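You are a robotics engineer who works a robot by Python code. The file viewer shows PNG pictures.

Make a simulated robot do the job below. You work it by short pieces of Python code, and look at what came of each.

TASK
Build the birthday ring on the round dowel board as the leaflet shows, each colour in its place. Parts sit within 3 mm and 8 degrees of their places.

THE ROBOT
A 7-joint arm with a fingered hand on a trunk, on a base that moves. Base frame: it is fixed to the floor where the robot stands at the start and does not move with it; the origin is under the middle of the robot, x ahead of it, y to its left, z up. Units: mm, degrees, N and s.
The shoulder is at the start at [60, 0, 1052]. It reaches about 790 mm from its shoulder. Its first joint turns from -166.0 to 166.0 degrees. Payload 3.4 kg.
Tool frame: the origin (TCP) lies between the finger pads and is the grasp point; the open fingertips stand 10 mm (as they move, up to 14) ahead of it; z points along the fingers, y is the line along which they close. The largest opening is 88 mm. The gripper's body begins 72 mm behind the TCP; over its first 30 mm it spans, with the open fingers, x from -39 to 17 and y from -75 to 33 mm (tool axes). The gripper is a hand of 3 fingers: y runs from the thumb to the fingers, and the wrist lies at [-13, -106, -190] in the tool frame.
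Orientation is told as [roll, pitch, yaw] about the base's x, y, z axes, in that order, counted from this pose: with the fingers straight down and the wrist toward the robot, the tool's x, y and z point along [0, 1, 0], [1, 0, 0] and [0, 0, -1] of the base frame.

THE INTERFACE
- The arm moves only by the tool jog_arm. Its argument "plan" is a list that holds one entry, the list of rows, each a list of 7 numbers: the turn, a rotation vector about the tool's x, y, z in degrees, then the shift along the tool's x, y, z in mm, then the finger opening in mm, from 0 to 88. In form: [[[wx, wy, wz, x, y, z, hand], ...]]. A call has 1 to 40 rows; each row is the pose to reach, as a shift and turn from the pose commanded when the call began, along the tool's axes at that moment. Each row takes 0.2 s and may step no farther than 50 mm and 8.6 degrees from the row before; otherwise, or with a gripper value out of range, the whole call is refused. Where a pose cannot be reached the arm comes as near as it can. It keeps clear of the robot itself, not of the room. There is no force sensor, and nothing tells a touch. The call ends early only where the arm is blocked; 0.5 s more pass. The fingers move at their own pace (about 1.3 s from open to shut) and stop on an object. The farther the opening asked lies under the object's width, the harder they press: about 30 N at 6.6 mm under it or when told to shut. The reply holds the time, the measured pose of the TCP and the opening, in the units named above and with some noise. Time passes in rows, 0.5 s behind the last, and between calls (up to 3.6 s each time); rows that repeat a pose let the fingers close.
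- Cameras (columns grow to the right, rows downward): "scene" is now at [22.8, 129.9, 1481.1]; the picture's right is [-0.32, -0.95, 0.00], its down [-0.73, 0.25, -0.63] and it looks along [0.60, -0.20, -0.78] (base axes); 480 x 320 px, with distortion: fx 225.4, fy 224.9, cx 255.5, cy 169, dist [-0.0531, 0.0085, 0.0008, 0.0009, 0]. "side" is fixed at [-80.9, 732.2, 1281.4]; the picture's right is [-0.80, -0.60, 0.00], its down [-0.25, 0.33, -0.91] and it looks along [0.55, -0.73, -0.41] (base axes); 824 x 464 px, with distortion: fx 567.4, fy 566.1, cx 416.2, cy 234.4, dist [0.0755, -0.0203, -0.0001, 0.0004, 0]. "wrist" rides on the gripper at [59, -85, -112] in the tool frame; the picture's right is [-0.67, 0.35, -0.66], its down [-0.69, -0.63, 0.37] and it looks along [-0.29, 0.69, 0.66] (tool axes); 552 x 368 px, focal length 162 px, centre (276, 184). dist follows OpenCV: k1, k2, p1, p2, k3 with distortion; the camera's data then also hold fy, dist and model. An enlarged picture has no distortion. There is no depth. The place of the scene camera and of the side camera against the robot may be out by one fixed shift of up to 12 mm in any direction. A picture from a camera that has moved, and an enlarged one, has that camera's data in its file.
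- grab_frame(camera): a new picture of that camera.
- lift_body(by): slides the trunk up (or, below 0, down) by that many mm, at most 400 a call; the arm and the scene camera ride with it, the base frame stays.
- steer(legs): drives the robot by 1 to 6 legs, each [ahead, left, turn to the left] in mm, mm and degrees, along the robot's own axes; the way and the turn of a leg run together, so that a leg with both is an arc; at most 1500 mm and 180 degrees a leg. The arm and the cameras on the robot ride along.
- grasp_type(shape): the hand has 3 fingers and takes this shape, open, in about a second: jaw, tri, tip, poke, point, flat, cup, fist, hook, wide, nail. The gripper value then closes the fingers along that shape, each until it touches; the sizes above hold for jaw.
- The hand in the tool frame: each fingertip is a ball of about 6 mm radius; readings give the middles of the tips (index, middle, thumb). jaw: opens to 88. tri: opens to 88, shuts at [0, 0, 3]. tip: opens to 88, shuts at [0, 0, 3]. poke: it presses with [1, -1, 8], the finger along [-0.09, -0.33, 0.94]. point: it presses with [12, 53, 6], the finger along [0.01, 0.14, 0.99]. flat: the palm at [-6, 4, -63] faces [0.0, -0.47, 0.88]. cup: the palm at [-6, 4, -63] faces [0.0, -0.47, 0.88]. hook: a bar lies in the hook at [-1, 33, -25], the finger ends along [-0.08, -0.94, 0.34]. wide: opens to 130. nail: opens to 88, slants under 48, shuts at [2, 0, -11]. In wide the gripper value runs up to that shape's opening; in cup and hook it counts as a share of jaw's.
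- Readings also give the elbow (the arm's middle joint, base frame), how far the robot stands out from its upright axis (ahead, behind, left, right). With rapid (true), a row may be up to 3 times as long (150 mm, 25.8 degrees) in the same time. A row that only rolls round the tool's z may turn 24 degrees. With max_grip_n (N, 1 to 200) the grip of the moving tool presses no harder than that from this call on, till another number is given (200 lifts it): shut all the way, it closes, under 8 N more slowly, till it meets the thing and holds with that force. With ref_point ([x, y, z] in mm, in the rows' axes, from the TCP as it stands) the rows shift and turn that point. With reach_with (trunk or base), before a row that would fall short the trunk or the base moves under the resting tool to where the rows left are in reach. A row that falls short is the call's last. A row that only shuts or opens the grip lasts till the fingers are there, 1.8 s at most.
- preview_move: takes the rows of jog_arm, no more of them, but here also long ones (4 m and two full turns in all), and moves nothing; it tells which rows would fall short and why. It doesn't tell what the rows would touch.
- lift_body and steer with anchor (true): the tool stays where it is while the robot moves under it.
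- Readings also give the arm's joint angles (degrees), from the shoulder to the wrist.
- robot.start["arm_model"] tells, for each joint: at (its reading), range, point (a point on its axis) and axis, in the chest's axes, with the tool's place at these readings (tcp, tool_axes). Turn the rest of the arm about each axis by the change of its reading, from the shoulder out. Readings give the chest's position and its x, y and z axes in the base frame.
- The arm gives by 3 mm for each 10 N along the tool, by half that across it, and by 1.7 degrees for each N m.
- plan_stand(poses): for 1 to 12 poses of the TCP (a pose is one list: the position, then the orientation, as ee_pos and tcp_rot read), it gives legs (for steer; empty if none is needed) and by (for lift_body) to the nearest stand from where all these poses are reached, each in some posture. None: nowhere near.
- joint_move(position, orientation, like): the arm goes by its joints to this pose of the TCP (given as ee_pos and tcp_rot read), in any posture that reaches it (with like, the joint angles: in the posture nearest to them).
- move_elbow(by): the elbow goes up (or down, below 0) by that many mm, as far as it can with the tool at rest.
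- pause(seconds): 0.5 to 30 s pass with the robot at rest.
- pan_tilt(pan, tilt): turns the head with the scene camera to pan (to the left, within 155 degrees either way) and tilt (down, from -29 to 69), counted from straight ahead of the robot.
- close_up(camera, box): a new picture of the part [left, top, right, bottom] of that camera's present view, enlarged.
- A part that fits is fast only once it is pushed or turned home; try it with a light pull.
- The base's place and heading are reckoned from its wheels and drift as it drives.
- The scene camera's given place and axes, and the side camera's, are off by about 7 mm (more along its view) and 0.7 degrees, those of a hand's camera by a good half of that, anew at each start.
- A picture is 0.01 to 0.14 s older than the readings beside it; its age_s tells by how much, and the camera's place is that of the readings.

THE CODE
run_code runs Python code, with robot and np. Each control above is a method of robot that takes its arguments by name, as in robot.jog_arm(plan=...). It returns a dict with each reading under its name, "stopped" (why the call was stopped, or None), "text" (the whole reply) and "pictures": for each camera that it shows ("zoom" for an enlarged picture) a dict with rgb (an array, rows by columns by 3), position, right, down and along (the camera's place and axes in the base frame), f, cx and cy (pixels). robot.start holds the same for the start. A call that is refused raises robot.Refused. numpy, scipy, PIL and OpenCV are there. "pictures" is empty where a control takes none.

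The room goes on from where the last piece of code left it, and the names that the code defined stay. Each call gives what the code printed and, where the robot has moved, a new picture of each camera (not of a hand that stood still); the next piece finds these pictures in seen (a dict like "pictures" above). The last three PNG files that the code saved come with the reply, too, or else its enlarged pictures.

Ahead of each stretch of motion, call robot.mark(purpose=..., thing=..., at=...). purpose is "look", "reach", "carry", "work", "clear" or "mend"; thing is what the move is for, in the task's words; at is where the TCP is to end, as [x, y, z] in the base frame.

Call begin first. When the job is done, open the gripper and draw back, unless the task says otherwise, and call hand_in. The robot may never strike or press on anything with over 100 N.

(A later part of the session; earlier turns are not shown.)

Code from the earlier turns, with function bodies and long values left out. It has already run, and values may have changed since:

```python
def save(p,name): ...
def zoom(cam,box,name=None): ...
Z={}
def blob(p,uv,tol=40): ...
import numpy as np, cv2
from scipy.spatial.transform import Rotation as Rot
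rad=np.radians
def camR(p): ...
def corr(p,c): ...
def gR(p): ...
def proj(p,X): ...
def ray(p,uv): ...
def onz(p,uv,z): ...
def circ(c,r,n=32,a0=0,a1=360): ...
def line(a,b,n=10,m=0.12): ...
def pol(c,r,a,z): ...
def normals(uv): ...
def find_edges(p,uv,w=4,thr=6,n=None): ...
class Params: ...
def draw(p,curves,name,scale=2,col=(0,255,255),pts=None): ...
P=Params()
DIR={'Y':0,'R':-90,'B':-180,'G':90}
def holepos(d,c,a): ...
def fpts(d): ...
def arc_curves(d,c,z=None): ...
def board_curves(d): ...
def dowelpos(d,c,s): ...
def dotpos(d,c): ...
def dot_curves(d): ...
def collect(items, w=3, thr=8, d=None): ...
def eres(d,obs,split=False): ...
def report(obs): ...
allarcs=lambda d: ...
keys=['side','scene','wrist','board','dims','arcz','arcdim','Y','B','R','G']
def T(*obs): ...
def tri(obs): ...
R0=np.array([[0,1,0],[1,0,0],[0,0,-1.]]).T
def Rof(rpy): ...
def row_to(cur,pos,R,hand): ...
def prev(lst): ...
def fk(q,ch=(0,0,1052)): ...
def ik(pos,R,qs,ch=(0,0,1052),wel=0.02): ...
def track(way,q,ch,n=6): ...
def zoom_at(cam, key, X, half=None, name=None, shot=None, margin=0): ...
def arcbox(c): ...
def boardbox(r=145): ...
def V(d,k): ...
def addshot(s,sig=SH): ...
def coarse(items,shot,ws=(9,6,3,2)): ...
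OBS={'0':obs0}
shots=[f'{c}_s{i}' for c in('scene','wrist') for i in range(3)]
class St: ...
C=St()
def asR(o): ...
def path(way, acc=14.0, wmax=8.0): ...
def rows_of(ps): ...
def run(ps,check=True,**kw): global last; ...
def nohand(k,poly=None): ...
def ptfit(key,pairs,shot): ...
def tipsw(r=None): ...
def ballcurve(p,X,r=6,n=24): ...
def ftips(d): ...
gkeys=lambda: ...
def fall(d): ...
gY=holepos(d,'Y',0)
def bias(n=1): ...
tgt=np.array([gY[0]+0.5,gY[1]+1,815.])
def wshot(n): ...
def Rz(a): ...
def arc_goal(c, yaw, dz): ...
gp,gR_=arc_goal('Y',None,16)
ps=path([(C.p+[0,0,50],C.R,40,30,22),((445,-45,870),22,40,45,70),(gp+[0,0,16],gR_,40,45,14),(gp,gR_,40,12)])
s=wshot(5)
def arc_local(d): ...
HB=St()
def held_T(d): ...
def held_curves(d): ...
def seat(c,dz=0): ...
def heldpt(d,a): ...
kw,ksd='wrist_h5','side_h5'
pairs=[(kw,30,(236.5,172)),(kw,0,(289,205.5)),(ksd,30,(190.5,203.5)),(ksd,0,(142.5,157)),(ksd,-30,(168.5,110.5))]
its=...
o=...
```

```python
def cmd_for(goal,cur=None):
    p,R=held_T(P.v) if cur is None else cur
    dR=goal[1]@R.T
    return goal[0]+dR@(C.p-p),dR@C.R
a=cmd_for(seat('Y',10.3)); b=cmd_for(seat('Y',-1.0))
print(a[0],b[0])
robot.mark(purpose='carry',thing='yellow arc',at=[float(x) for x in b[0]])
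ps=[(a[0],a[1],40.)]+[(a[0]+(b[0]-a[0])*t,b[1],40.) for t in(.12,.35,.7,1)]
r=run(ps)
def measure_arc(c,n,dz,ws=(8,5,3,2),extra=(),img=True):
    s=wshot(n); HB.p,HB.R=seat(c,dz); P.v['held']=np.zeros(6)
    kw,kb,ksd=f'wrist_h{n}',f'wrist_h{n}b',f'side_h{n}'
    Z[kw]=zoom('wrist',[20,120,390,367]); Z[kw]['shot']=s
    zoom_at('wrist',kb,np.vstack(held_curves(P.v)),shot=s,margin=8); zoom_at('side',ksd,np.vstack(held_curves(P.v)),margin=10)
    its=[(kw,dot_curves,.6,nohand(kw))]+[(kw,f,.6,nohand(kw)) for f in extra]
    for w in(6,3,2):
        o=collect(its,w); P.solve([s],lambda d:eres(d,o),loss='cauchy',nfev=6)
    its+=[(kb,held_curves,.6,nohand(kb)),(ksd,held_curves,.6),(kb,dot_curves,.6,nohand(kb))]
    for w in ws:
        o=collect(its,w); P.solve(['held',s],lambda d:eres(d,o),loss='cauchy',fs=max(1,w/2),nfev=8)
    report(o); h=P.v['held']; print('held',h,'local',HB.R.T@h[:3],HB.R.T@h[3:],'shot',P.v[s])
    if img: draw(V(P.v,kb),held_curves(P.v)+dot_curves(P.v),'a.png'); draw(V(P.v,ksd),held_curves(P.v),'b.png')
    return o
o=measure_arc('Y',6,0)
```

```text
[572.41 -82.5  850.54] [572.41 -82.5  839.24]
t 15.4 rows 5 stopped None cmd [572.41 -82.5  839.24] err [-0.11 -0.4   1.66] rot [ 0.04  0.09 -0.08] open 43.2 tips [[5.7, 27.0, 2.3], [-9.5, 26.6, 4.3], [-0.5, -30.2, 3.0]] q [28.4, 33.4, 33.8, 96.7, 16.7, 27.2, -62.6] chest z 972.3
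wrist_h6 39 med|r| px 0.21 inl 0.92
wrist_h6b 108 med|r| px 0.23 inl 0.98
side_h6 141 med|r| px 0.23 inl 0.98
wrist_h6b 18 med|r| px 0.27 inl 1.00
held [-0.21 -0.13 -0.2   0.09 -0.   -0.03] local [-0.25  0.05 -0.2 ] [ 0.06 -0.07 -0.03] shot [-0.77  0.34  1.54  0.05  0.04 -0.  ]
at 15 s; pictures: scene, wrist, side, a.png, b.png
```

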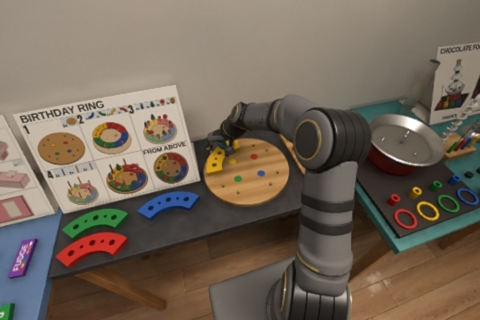

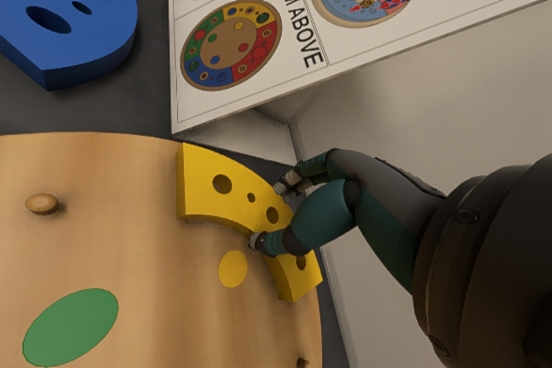

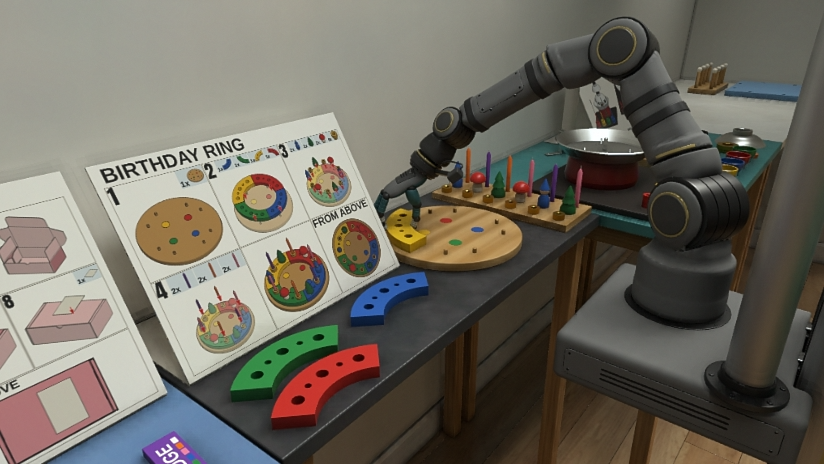

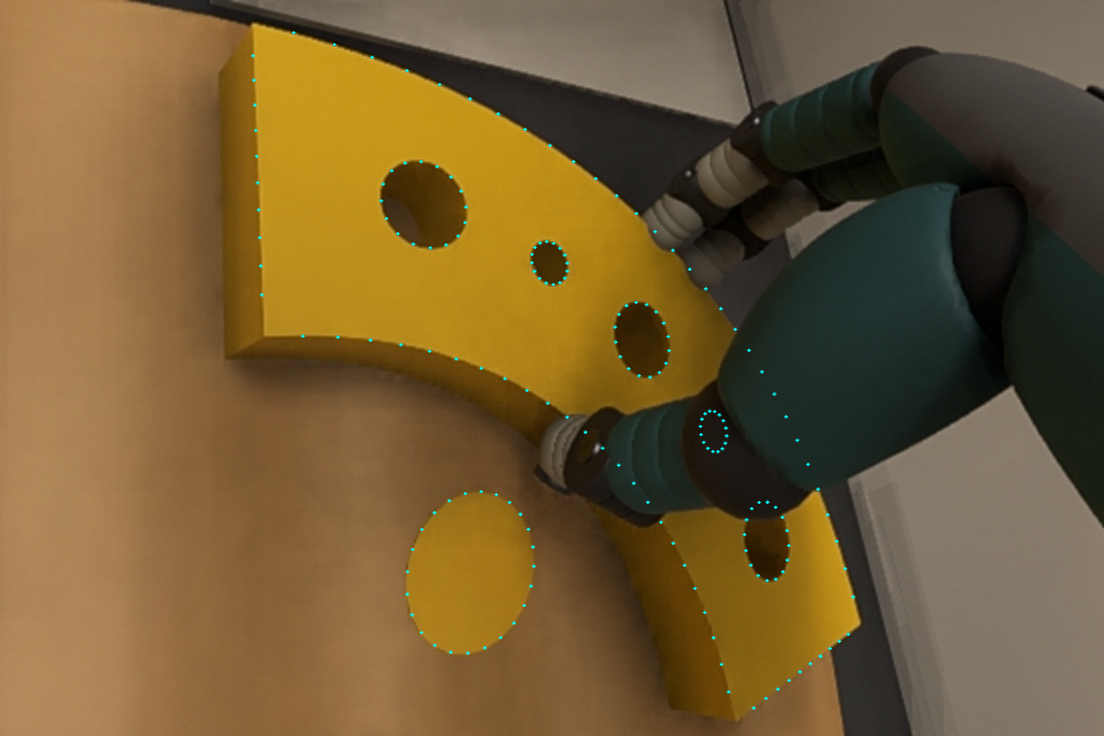

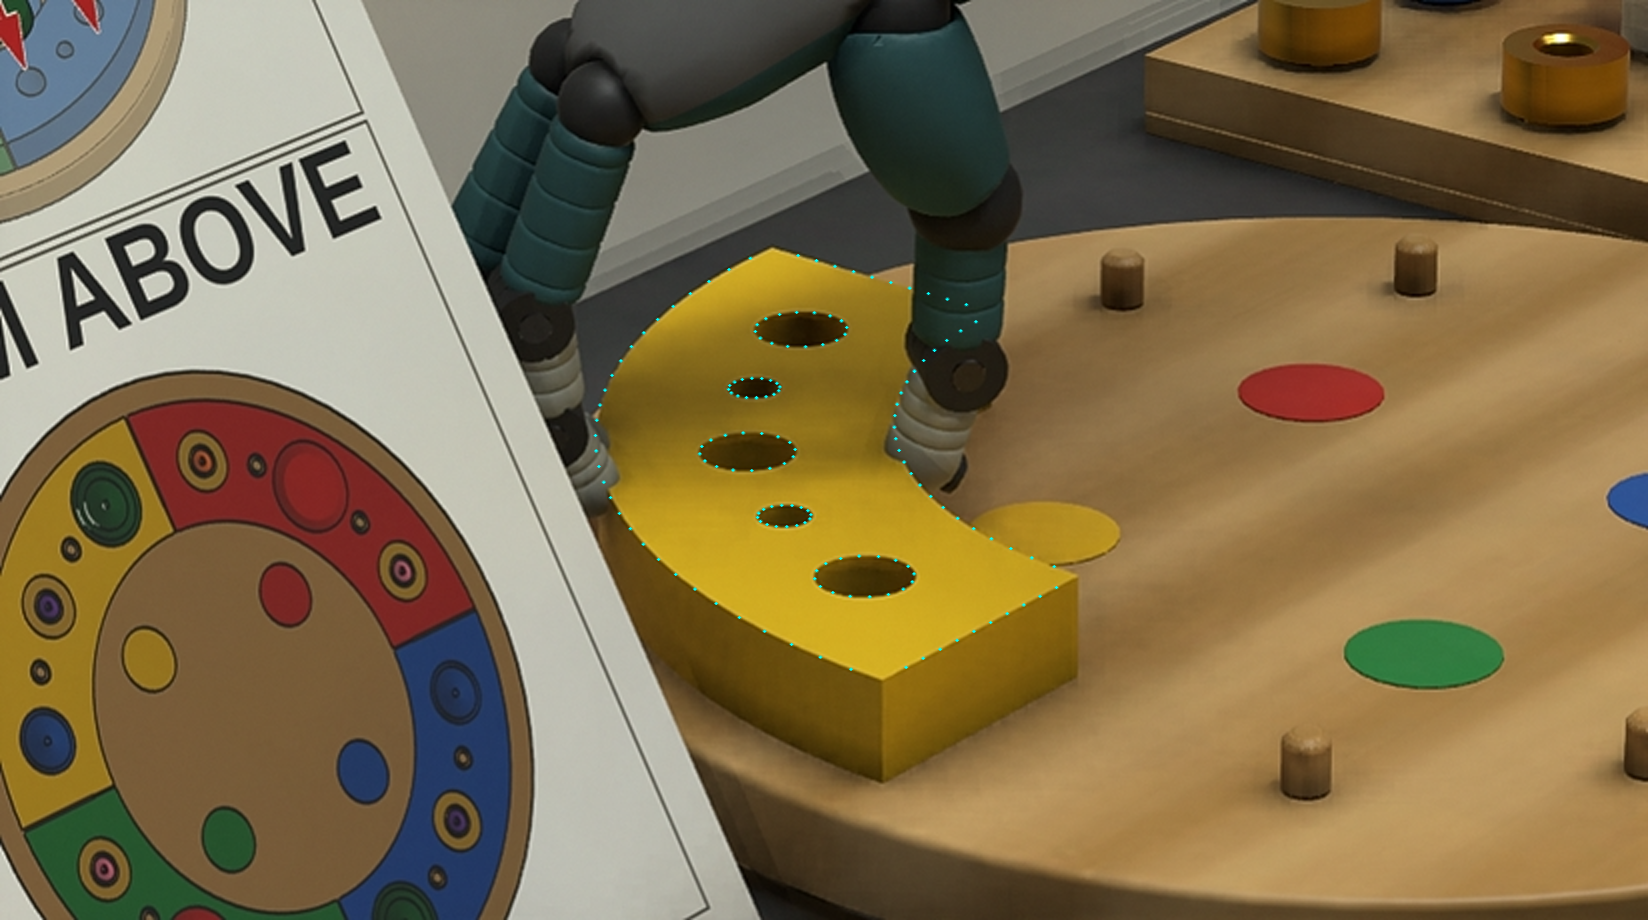

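```python
robot.mark(purpose='work',thing='yellow arc',at=[float(x) for x in C.p])
p0=C.p.copy()
ps=[(p0+[0,0,z],C.R,40.) for z in(-2.5,-4.5,-4.5,0,3.5)]
r=run(ps)
o=measure_arc('Y',7,0)
```

```text
t 17.0 rows 5 stopped None cmd [572.41 -82.5  842.74] err [-0.41  1.1  -0.04] rot [ 0.04  0.09 -0.08] open 42.5 tips [[5.7, 27.0, 2.3], [-10.0, 27.0, 3.1], [0.0, -29.9, 1.4]] q [28.3, 33.1, 33.8, 96.7, 16.7, 27.4, -62.3] chest z 972.2
wrist_h7 40 med|r| px 0.23 inl 0.95
wrist_h7b 108 med|r| px 0.22 inl 0.98
side_h7 143 med|r| px 0.22 inl 0.98
wrist_h7b 18 med|r| px 0.19 inl 1.00
held [-0.33  0.52  1.83 -0.39 -0.78  0.48] local [0.12 0.6  1.83] [-0.82 -0.29  0.48] shot [-0.94 -0.24  1.43  0.05  0.02  0.06]
at 17 s; pictures: scene, wrist, side, a.png, b.png
```

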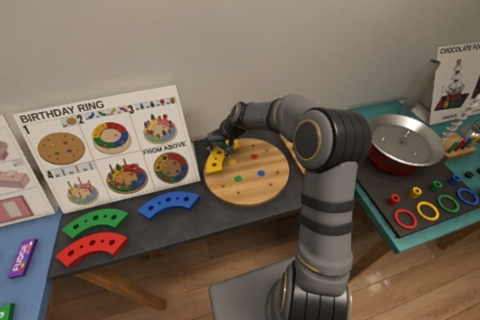

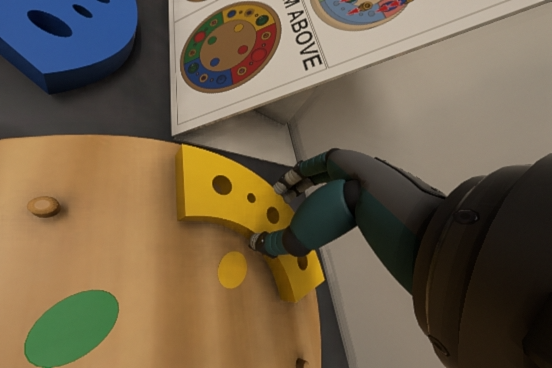

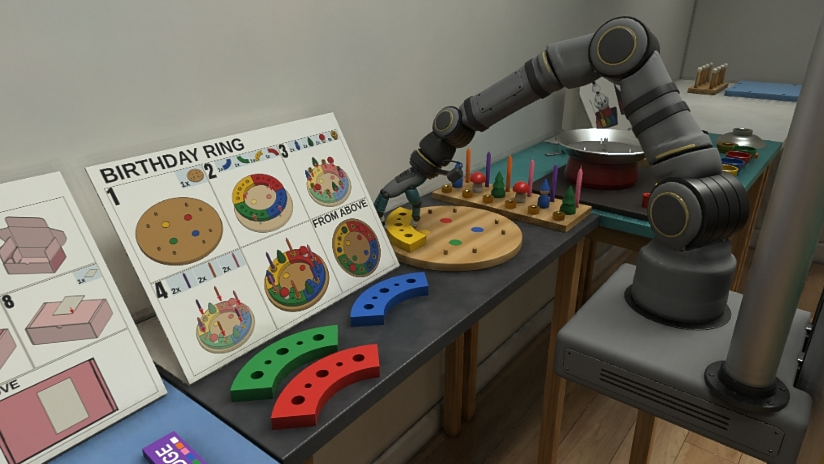

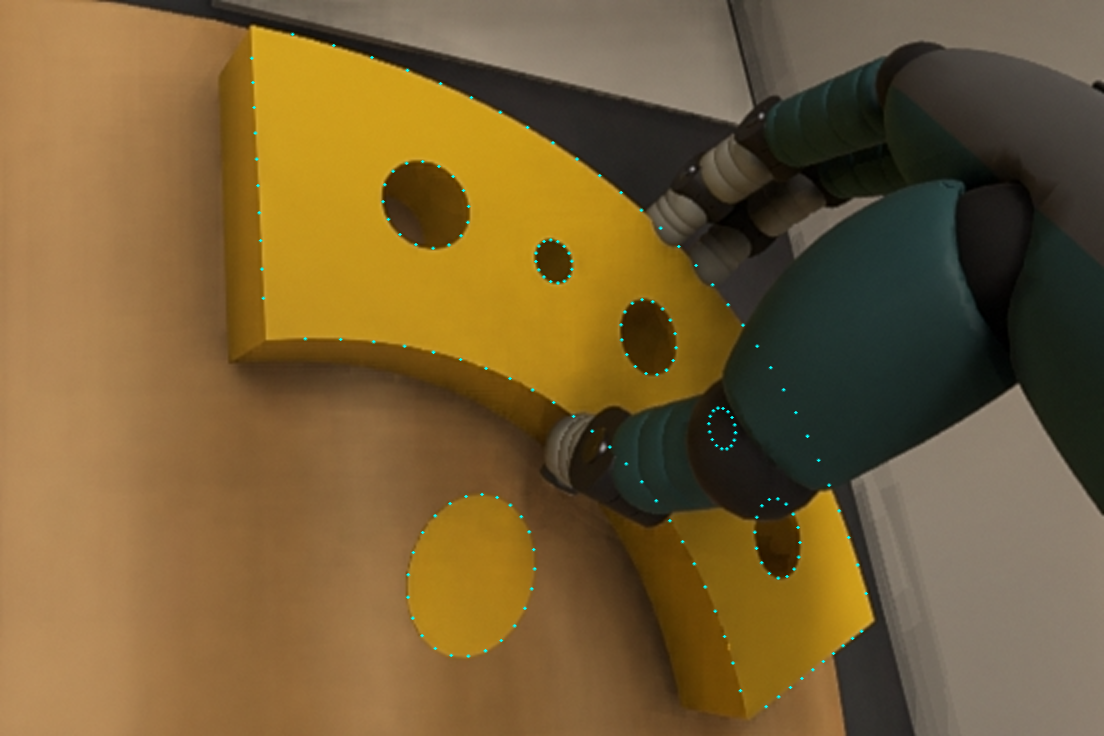

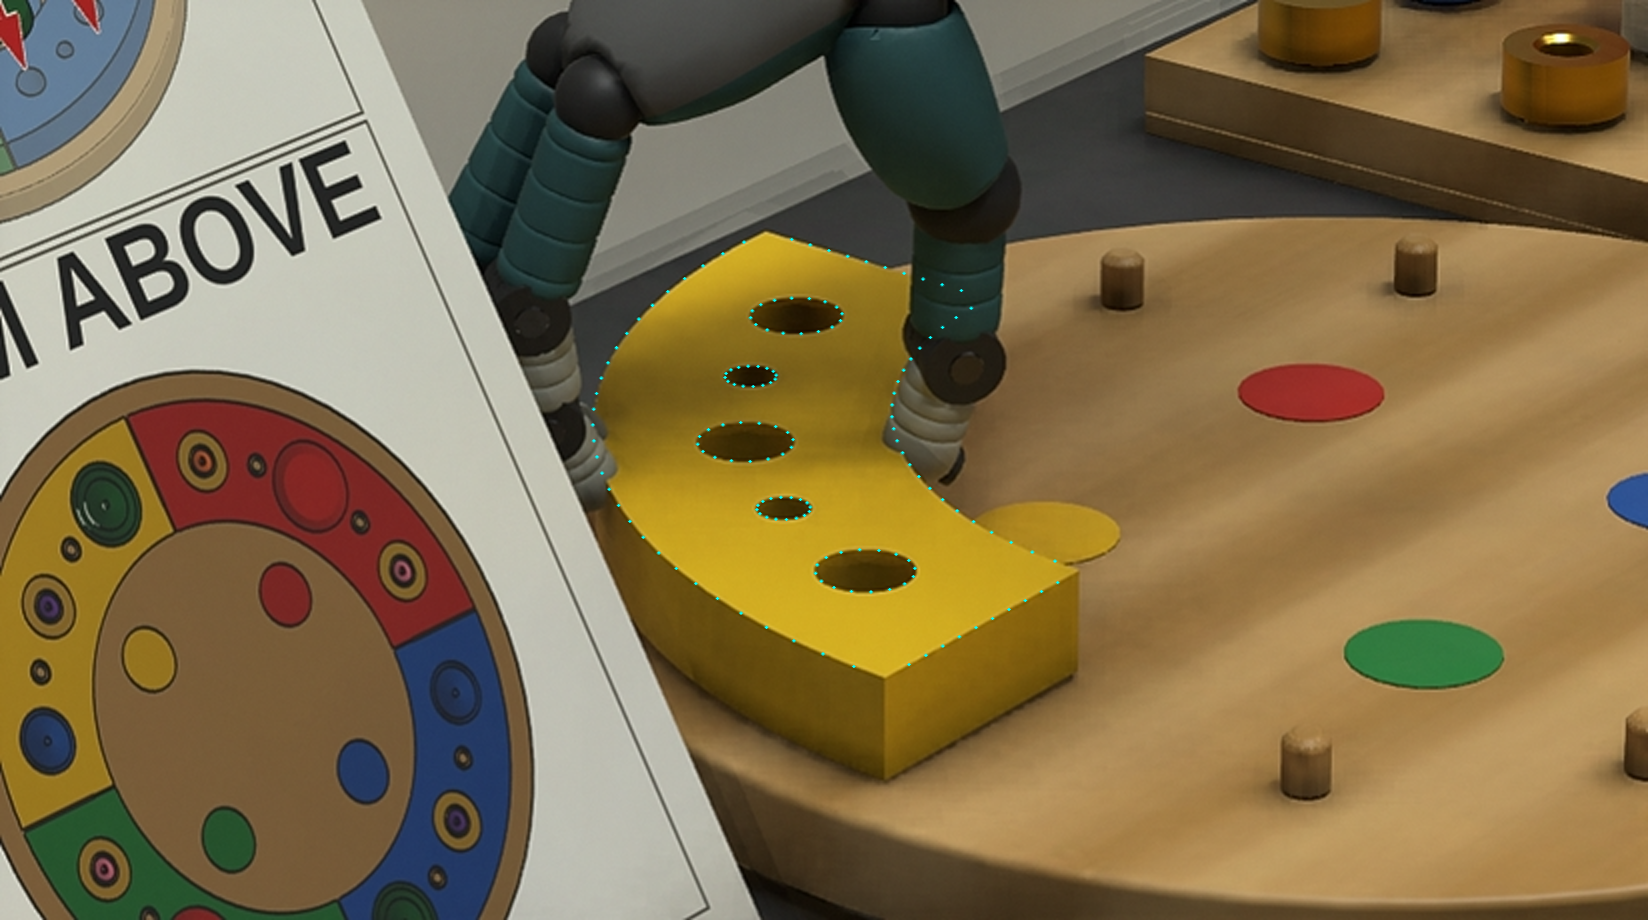

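```python
fB=lambda d:arc_curves(d,'B'); fG=lambda d:arc_curves(d,'G'); fR=lambda d:arc_curves(d,'R'); fY=lambda d:arc_curves(d,'Y')
OBS['w5']=collect([('wrist_h5',dot_curves,.6,nohand('wrist_h5')),('wrist_h5',fB,.6)],2); shots.append('wrist_s5')
allobs=sum(OBS.values(),[])
P.solve(gkeys(),fall,loss='cauchy',nfev=10)
for k in ['side','wrist','board','arcz','R','B','G','wrist_s5']: print(k,P.v[k],P.sd[k])
robot.mark(purpose='carry',thing='yellow arc',at=[float(x) for x in p0])
r=run([(p0+[0,-0.3,1.0],C.R,40.),(p0+[0,-0.3,0],C.R,40.)]+[(p0+[0,-0.3,0],C.R,62.)])
d=P.v; gRd=holepos(d,'R',0); tgt=np.array([gRd[0]+0.5,gRd[1]+1,d['arcz'][0]-5.0])
robot.mark(purpose='reach',thing='red arc',at=[float(x) for x in tgt])
ps=path([(C.p+[0,0,32],C.R,63,30,16),((430,-20,875),22,64,48,90),(tgt+[0,-10,45],-1,64,48,30),(tgt+[0,0,20],-1,64,25,10),(tgt,-1,64,14)])
ps.append((ps[-1][0],ps[-1][1],40.))
r=run(ps,max_grip_n=12)
s=wshot(8)
zoom_at('wrist','wrist_arcs8',np.vstack([arcbox(c) for c in 'R']),shot=s,margin=6)
draw(V(P.v,'wrist_arcs8'),allarcs(P.v),'a.png')
zoom_at('side','side_tmp',arcbox('R'),margin=10); draw(V(P.v,'side_tmp'),allarcs(P.v),'b.png');
```

```text
side [10.86 -8.4  11.53  0.04 -0.43 -0.1 ] [1.02 0.7  0.78 0.02 0.06 0.03]
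wrist [-2.73 -0.02 -0.2  -0.77  0.5  -0.27] [0.57 0.55 0.74 0.06 0.04 0.05]
board [ 496.99 -157.82  821.11   44.07] [0.62 0.53 0.7  0.07]
arcz [819.26] [0.69]
R [271.78 315.64  -0.92] [0.52 0.53 0.07]
B [346.32 104.54  -0.94] [0.49 0.5  0.07]
G [349.74 314.43  -0.93] [0.52 0.51 0.07]
wrist_s5 [-0.12  0.05  0.19  0.01  0.01  0.07] [0.28 0.34 0.3  0.05 0.05 0.04]
t 18.5 rows 3 stopped None cmd [572.41 -82.8  839.24] err [ 0.09 -0.2  -0.84] rot [-0.03  0.16 -0.08] open 64.1 tips [[4.9, 36.5, 4.8], [-9.3, 37.2, 4.8], [-0.6, -38.3, 3.1]] q [28.3, 33.6, 33.8, 96.6, 16.7, 27.2, -62.5] chest z 972.3
t 23.5 rows 17 stopped None cmd [377.26 314.95 814.26] err [-1.26  0.85  0.34] rot [0.1 0.2 0.3] open 43.5 tips [[4.8, 26.9, 3.5], [-9.4, 27.9, 3.0], [1.0, -30.0, 3.3]] q [-41.6, 52.4, 39.0, 73.6, -73.6, 67.1, 101.2] chest z 972.6
at 24 s; pictures: scene, wrist, side, a.png, b.png
```

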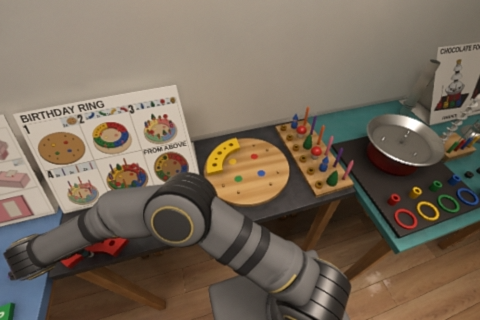

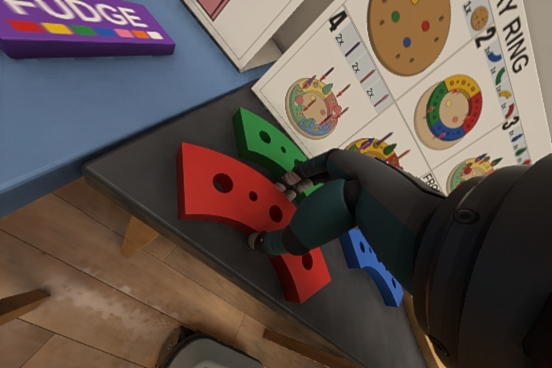

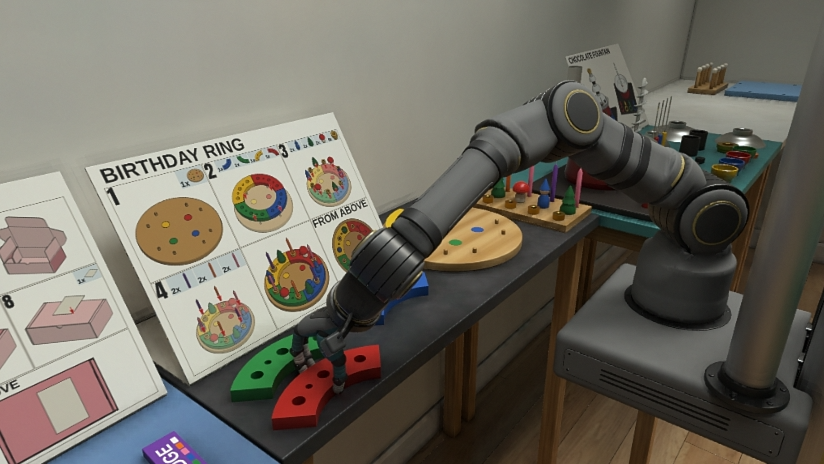

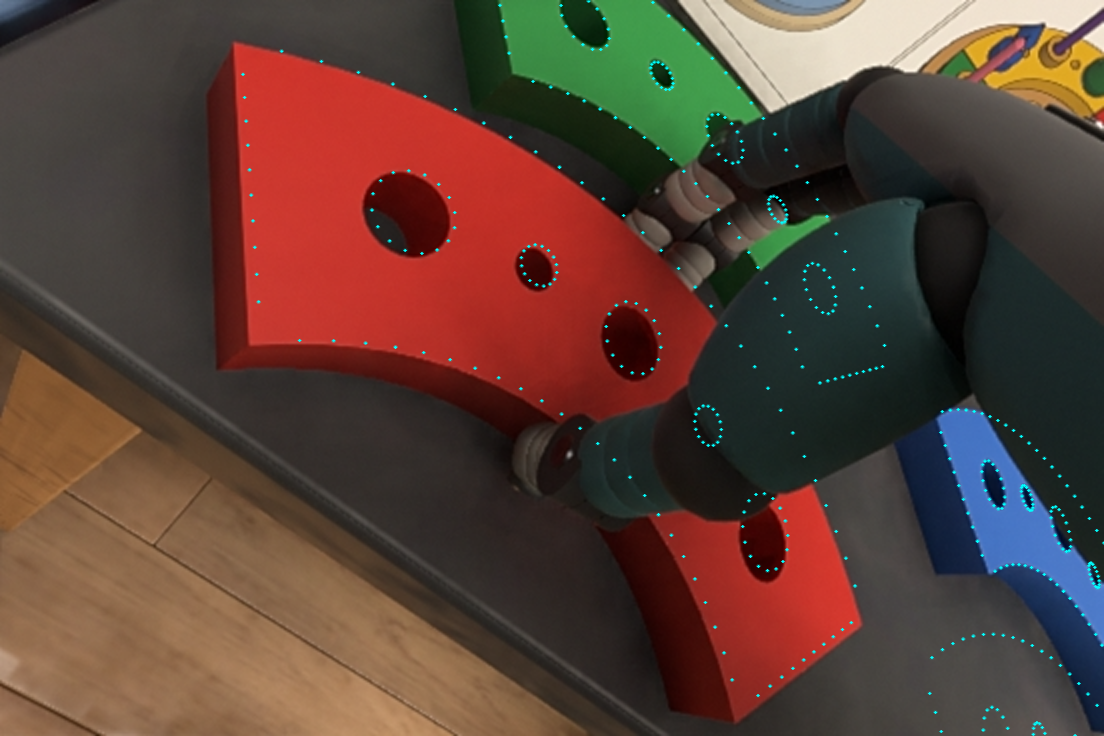

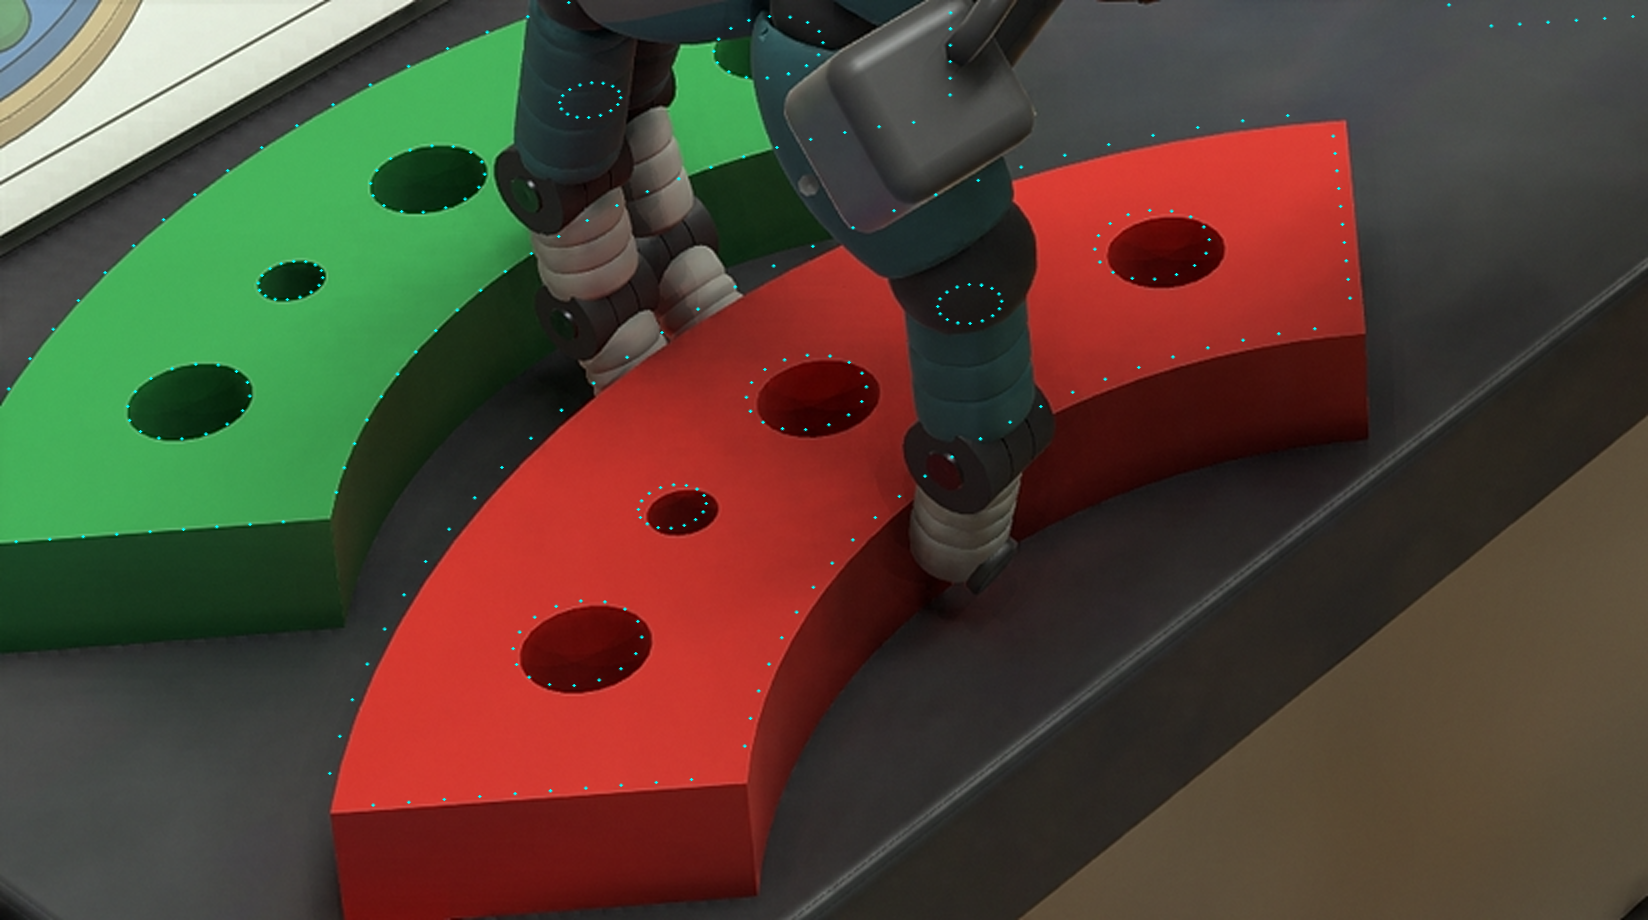

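```python
def measure_pick(c,n,others):
    d=P.v; s=f'wrist_s{n}'; HB.p,HB.R=holepos(d,c,0),Rz(d[c][2]); P.v['held']=np.zeros(6); kw=f'wrist_arcs{n}'
    its=[(kw,held_curves,.6,nohand(kw)),('side_tmp',held_curves,.6)]+[(kw,f,.6,nohand(kw)) for f in others]
    for w in(9,6,3,2):
        o=collect(its,w); P.solve(['held',s],lambda d:eres(d,o),loss='cauchy',fs=max(1,w/2),nfev=8)
    report(o); print('held',P.v['held'],'shot',P.v[s]); inhand()
def inhand():
    p,R=held_T(P.v); print('in hand',C.R.T@(p-C.p),np.degrees(Rot.from_matrix(C.R.T@R@R0).as_rotvec()))
measure_pick('R',8,[fG,fB])
g=cmd_for(seat('R',25)); print(g[0])
robot.mark(purpose='carry',thing='red arc',at=[float(x) for x in g[0]-[0,0,25]])
ps=path([(C.p+[0,0,50],C.R,40,25,20),((415,0,872),-15,40,48,120),(g[0]+[0,0,10],g[1],40,48,9),(g[0],g[1],40,12)])
r=run(ps)
o=measure_arc('R',9,25); inhand()
```

```text
wrist_arcs8 108 med|r| px 0.15 inl 1.00
side_tmp 137 med|r| px 0.34 inl 0.96
wrist_arcs8 48 med|r| px 0.15 inl 1.00
wrist_arcs8 73 med|r| px 0.27 inl 0.95
held [-2.11 -0.07 -0.13 -0.02  0.13 -0.59] shot [ 0.04  0.56  0.47  0.02  0.02 -0.01]
in hand [-1.12 -2.59 -4.87] [ 0.13 -0.02  0.51]
[ 572.64 -234.34  859.25]
t 27.6 rows 18 stopped None cmd [ 572.64 -234.34  859.25] err [-0.94  0.44  0.45] rot [-0.07 -0.04  0.12] open 42.9 tips [[6.0, 27.6, 3.2], [-9.7, 27.3, 3.7], [0.3, -30.1, 3.6]] q [19.2, 26.4, 20.2, 98.6, -56.3, 40.7, 81.9] chest z 971.1
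wrist_h9 53 med|r| px 0.19 inl 1.00
wrist_h9b 93 med|r| px 0.14 inl 0.99
side_h9 138 med|r| px 0.11 inl 0.97
wrist_h9b 24 med|r| px 0.52 inl 1.00
held [-2.26 -2.36 -0.43  1.01 -1.26  0.6 ] local [ 0.13 -3.27 -0.43] [ 1.61 -0.15  0.6 ] shot [ 0.52  1.55  0.33 -0.1   0.01  0.02]
in hand [-4.39 -2.5  -4.43] [-0.03  1.58 -0.09]
at 28 s; pictures: scene, wrist, side, a.png, b.png
```

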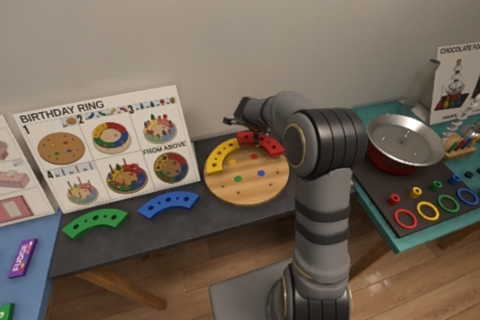

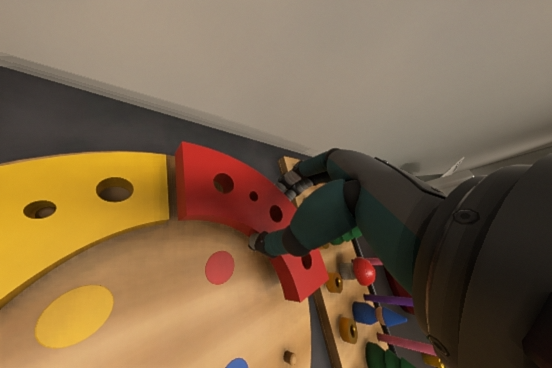

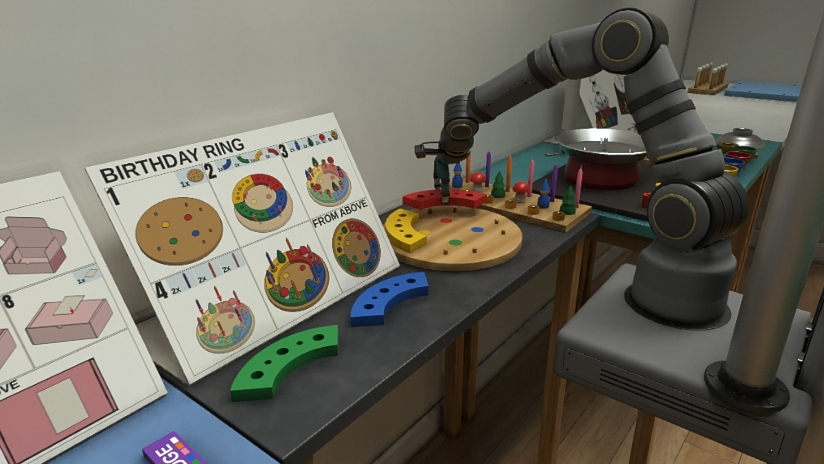

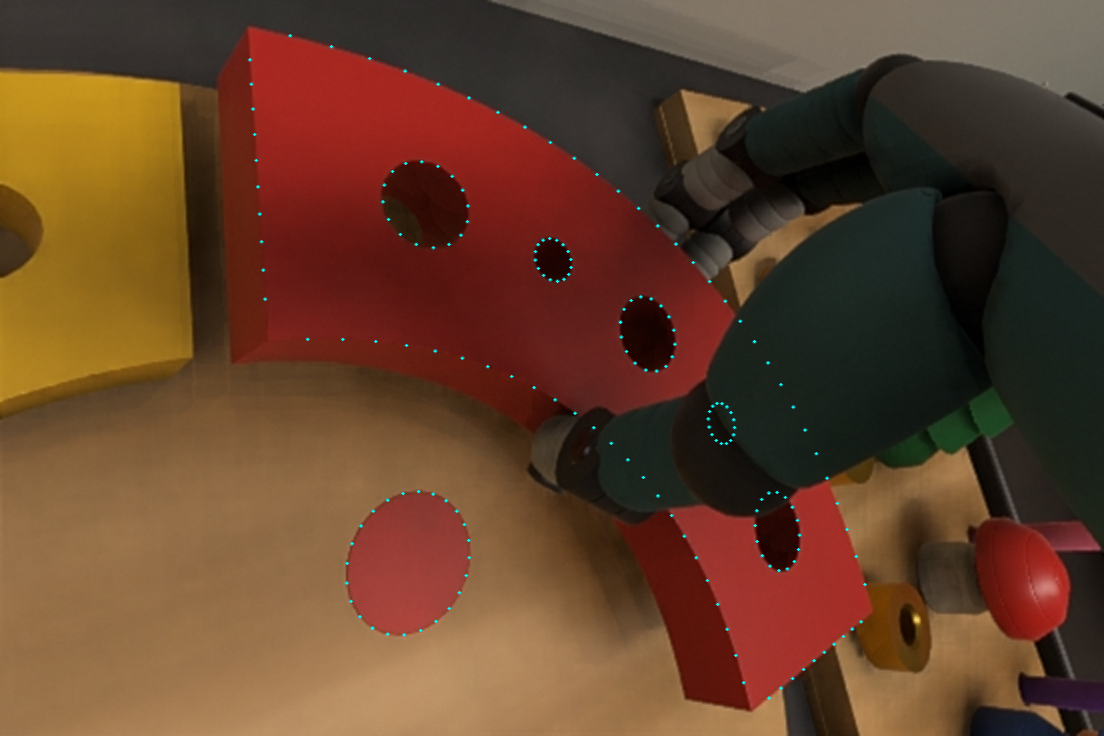

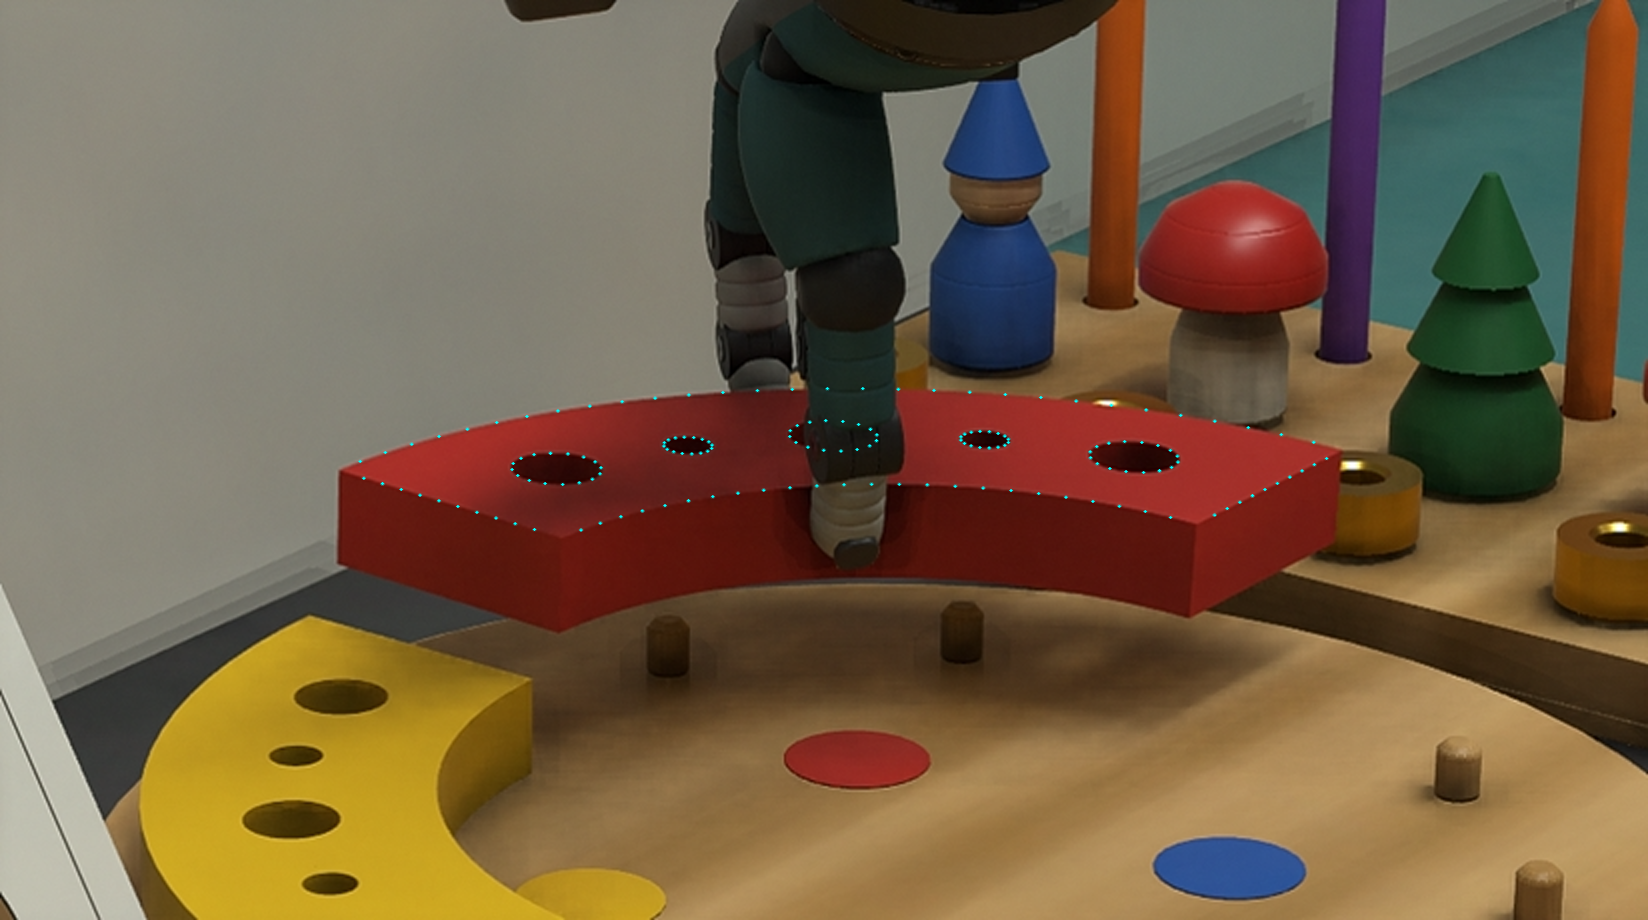

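```python
P.add('thick',[18.],[0.3])
PL={}
def add_placed(c):
    P.add('p'+c,[0,0,0],[.5,.5,.4])
    def f(d):
        b=d['board']; q=d['p'+c]; an=b[3]+DIR[c]; m=pol(b,105,an,b[2]+d['thick'][0])+[q[0],q[1],0]
        return [(cv-[105,0,0])@Rz(an+q[2]).T+m for cv in arc_local(d)]
    PL[c]=f; keys.append('p'+c)
def freeze_held(name):
    p,R=held_T(P.v); P.add(name,np.zeros(6),[5,5,5,3,3,3])
    def f(d):
        h=d[name]; R2=Rot.from_rotvec(rad(h[3:])).as_matrix()@R
        return [(c-[105,0,0])@R2.T+p+h[:3] for c in arc_local(d)]
    keys.append(name); return f
add_placed('Y'); keys.append('thick')
f9=freeze_held('held9')
zoom_at('side','side_b9',boardbox(),margin=6)
OBS['w9']=collect([('wrist_h9',dot_curves,.6,nohand('wrist_h9')),('wrist_h9',PL['Y'],.6),('side_b9',PL['Y'],.6),('wrist_h9b',f9,.6,nohand('wrist_h9b')),('side_h9',f9,.6)],3); shots.append('wrist_s9')
OBS['w8']=collect([('wrist_arcs8',f,.6,nohand('wrist_arcs8')) for f in(fG,fB)],2); shots.append('wrist_s8')
allobs=sum(OBS.values(),[])
import time; t0=time.time()
P.solve(gkeys(),fall,loss='cauchy',nfev=8); print(time.time()-t0)
for k in ['side','wrist','board','arcz','thick','pY','held9','hand3']+[s for s in shots if 'wrist' in s]: print(k,P.v[k],P.sd[k])
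report(OBS['w9'])
```

```text
6.7746498584747314
side [11.64 -8.27 12.27  0.05 -0.5  -0.11] [0.77 0.66 0.66 0.02 0.04 0.02]
wrist [-2.24  0.53  0.81 -0.74  0.48 -0.3 ] [0.48 0.42 0.59 0.04 0.03 0.04]
board [ 497.9  -158.37  820.67   44.14] [0.36 0.37 0.67 0.05]
arcz [818.81] [0.67]
thick [17.86] [0.06]
pY [-0.17  0.3   0.72] [0.07 0.07 0.05]
held9 [ 0.97 -0.44 -0.39 -0.   -0.02  0.06] [0.39 0.39 0.67 0.06 0.06 0.08]
hand3 [ 0.18 -0.09  0.06] [0.4  0.41 0.49]
wrist_s0 [ 0.29 -0.05  0.02  0.01  0.04 -0.03] [0.32 0.35 0.32 0.04 0.04 0.04]
wrist_s1 [ 0.08 -0.06 -0.21  0.   -0.    0.03] [0.31 0.31 0.32 0.04 0.04 0.03]
wrist_s2 [ 0.21 -0.23 -0.03  0.02  0.03 -0.01] [0.33 0.32 0.35 0.04 0.05 0.05]
wrist_s3 [-0.43 -0.48 -0.07 -0.02 -0.03 -0.07] [0.22 0.23 0.2  0.04 0.04 0.03]
wrist_s5 [-0.14  0.17 -0.09  0.02 -0.    0.06] [0.26 0.32 0.28 0.05 0.05 0.04]
wrist_s9 [-0.07  0.47  0.13 -0.05  0.01  0.02] [0.28 0.33 0.28 0.05 0.05 0.04]
wrist_s8 [-0.02  0.18  0.26 -0.02 -0.02 -0.02] [0.26 0.28 0.28 0.05 0.05 0.04]
wrist_h9 53 med|r| px 0.25 inl 1.00
wrist_h9 56 med|r| px 0.24 inl 0.98
side_b9 154 med|r| px 0.13 inl 0.99
wrist_h9b 93 med|r| px 0.14 inl 0.98
side_h9 138 med|r| px 0.09 inl 0.96
at 28 s; pictures: 135_zoom.png
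```

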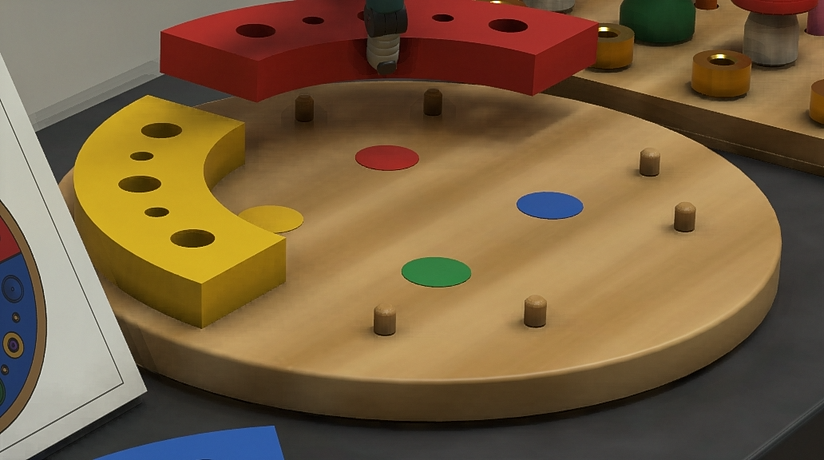

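```python
def refit_held(o,s):
    P.solve(['held',s],lambda d:eres(d,o),loss='cauchy',nfev=8)
def show_held(c,dz):
    p,R=held_T(P.v); sp,sR=seat(c,dz); print('off seat (radial,tang,up)',sR.T@(p-sp),'turn',sR.T@np.degrees(Rot.from_matrix(R@sR.T).as_rotvec()))
refit_held(o,'wrist_s9'); show_held('R',25)
def lower_arc(c,dz0,shift=(0,0),end=-1.5,dyaw=0):
    def g(dz):
        p,R=seat(c,dz); return cmd_for((p+R@[shift[0],shift[1],0],Rz(dyaw)@R))
    zs=[dz0-1.5,dz0-4,17.5,13,9,4,end] if dz0>21 else [dz0-1,12,9,4,end]
    robot.mark(purpose='carry',thing={'R':'red','B':'blue','G':'green'}[c]+' arc',at=[float(x) for x in g(0)[0]])
    return run([(*g(z),40.) for z in zs])
r=lower_arc('R',25,shift=(0,-0.1))
o=measure_arc('R',10,0,extra=[PL['Y']]); show_held('R',0)
```

```text
off seat (radial,tang,up) [ 0.12 -3.27 -0.39] turn [ 1.62 -0.16  0.58]
t 29.3 rows 7 stopped None cmd [ 574.76 -232.16  833.03] err [-0.06 -0.44 -0.23] rot [ 0.11 -0.02  0.11] open 43.0 tips [[4.9, 26.9, 4.1], [-9.4, 26.8, 3.1], [-0.1, -29.6, 2.1]] q [16.6, 30.3, 18.3, 97.6, -59.2, 41.0, 85.5] chest z 971.1
wrist_h10 35 med|r| px 0.22 inl 1.00
wrist_h10 53 med|r| px 0.25 inl 1.00
wrist_h10b 105 med|r| px 0.14 inl 0.99
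side_h10 131 med|r| px 0.10 inl 0.98
wrist_h10b 17 med|r| px 0.49 inl 1.00
held [ 0.25 -0.17 -0.33 -0.04  0.02 -1.1 ] local [ 0.29  0.06 -0.33] [-0.05 -0.01 -1.1 ] shot [ 0.51  0.93  0.97 -0.06 -0.   -0.02]
off seat (radial,tang,up) [ 0.29  0.06 -0.33] turn [-0.05 -0.01 -1.1 ]
at 29 s; pictures: scene, wrist, side, a.png, b.png
```

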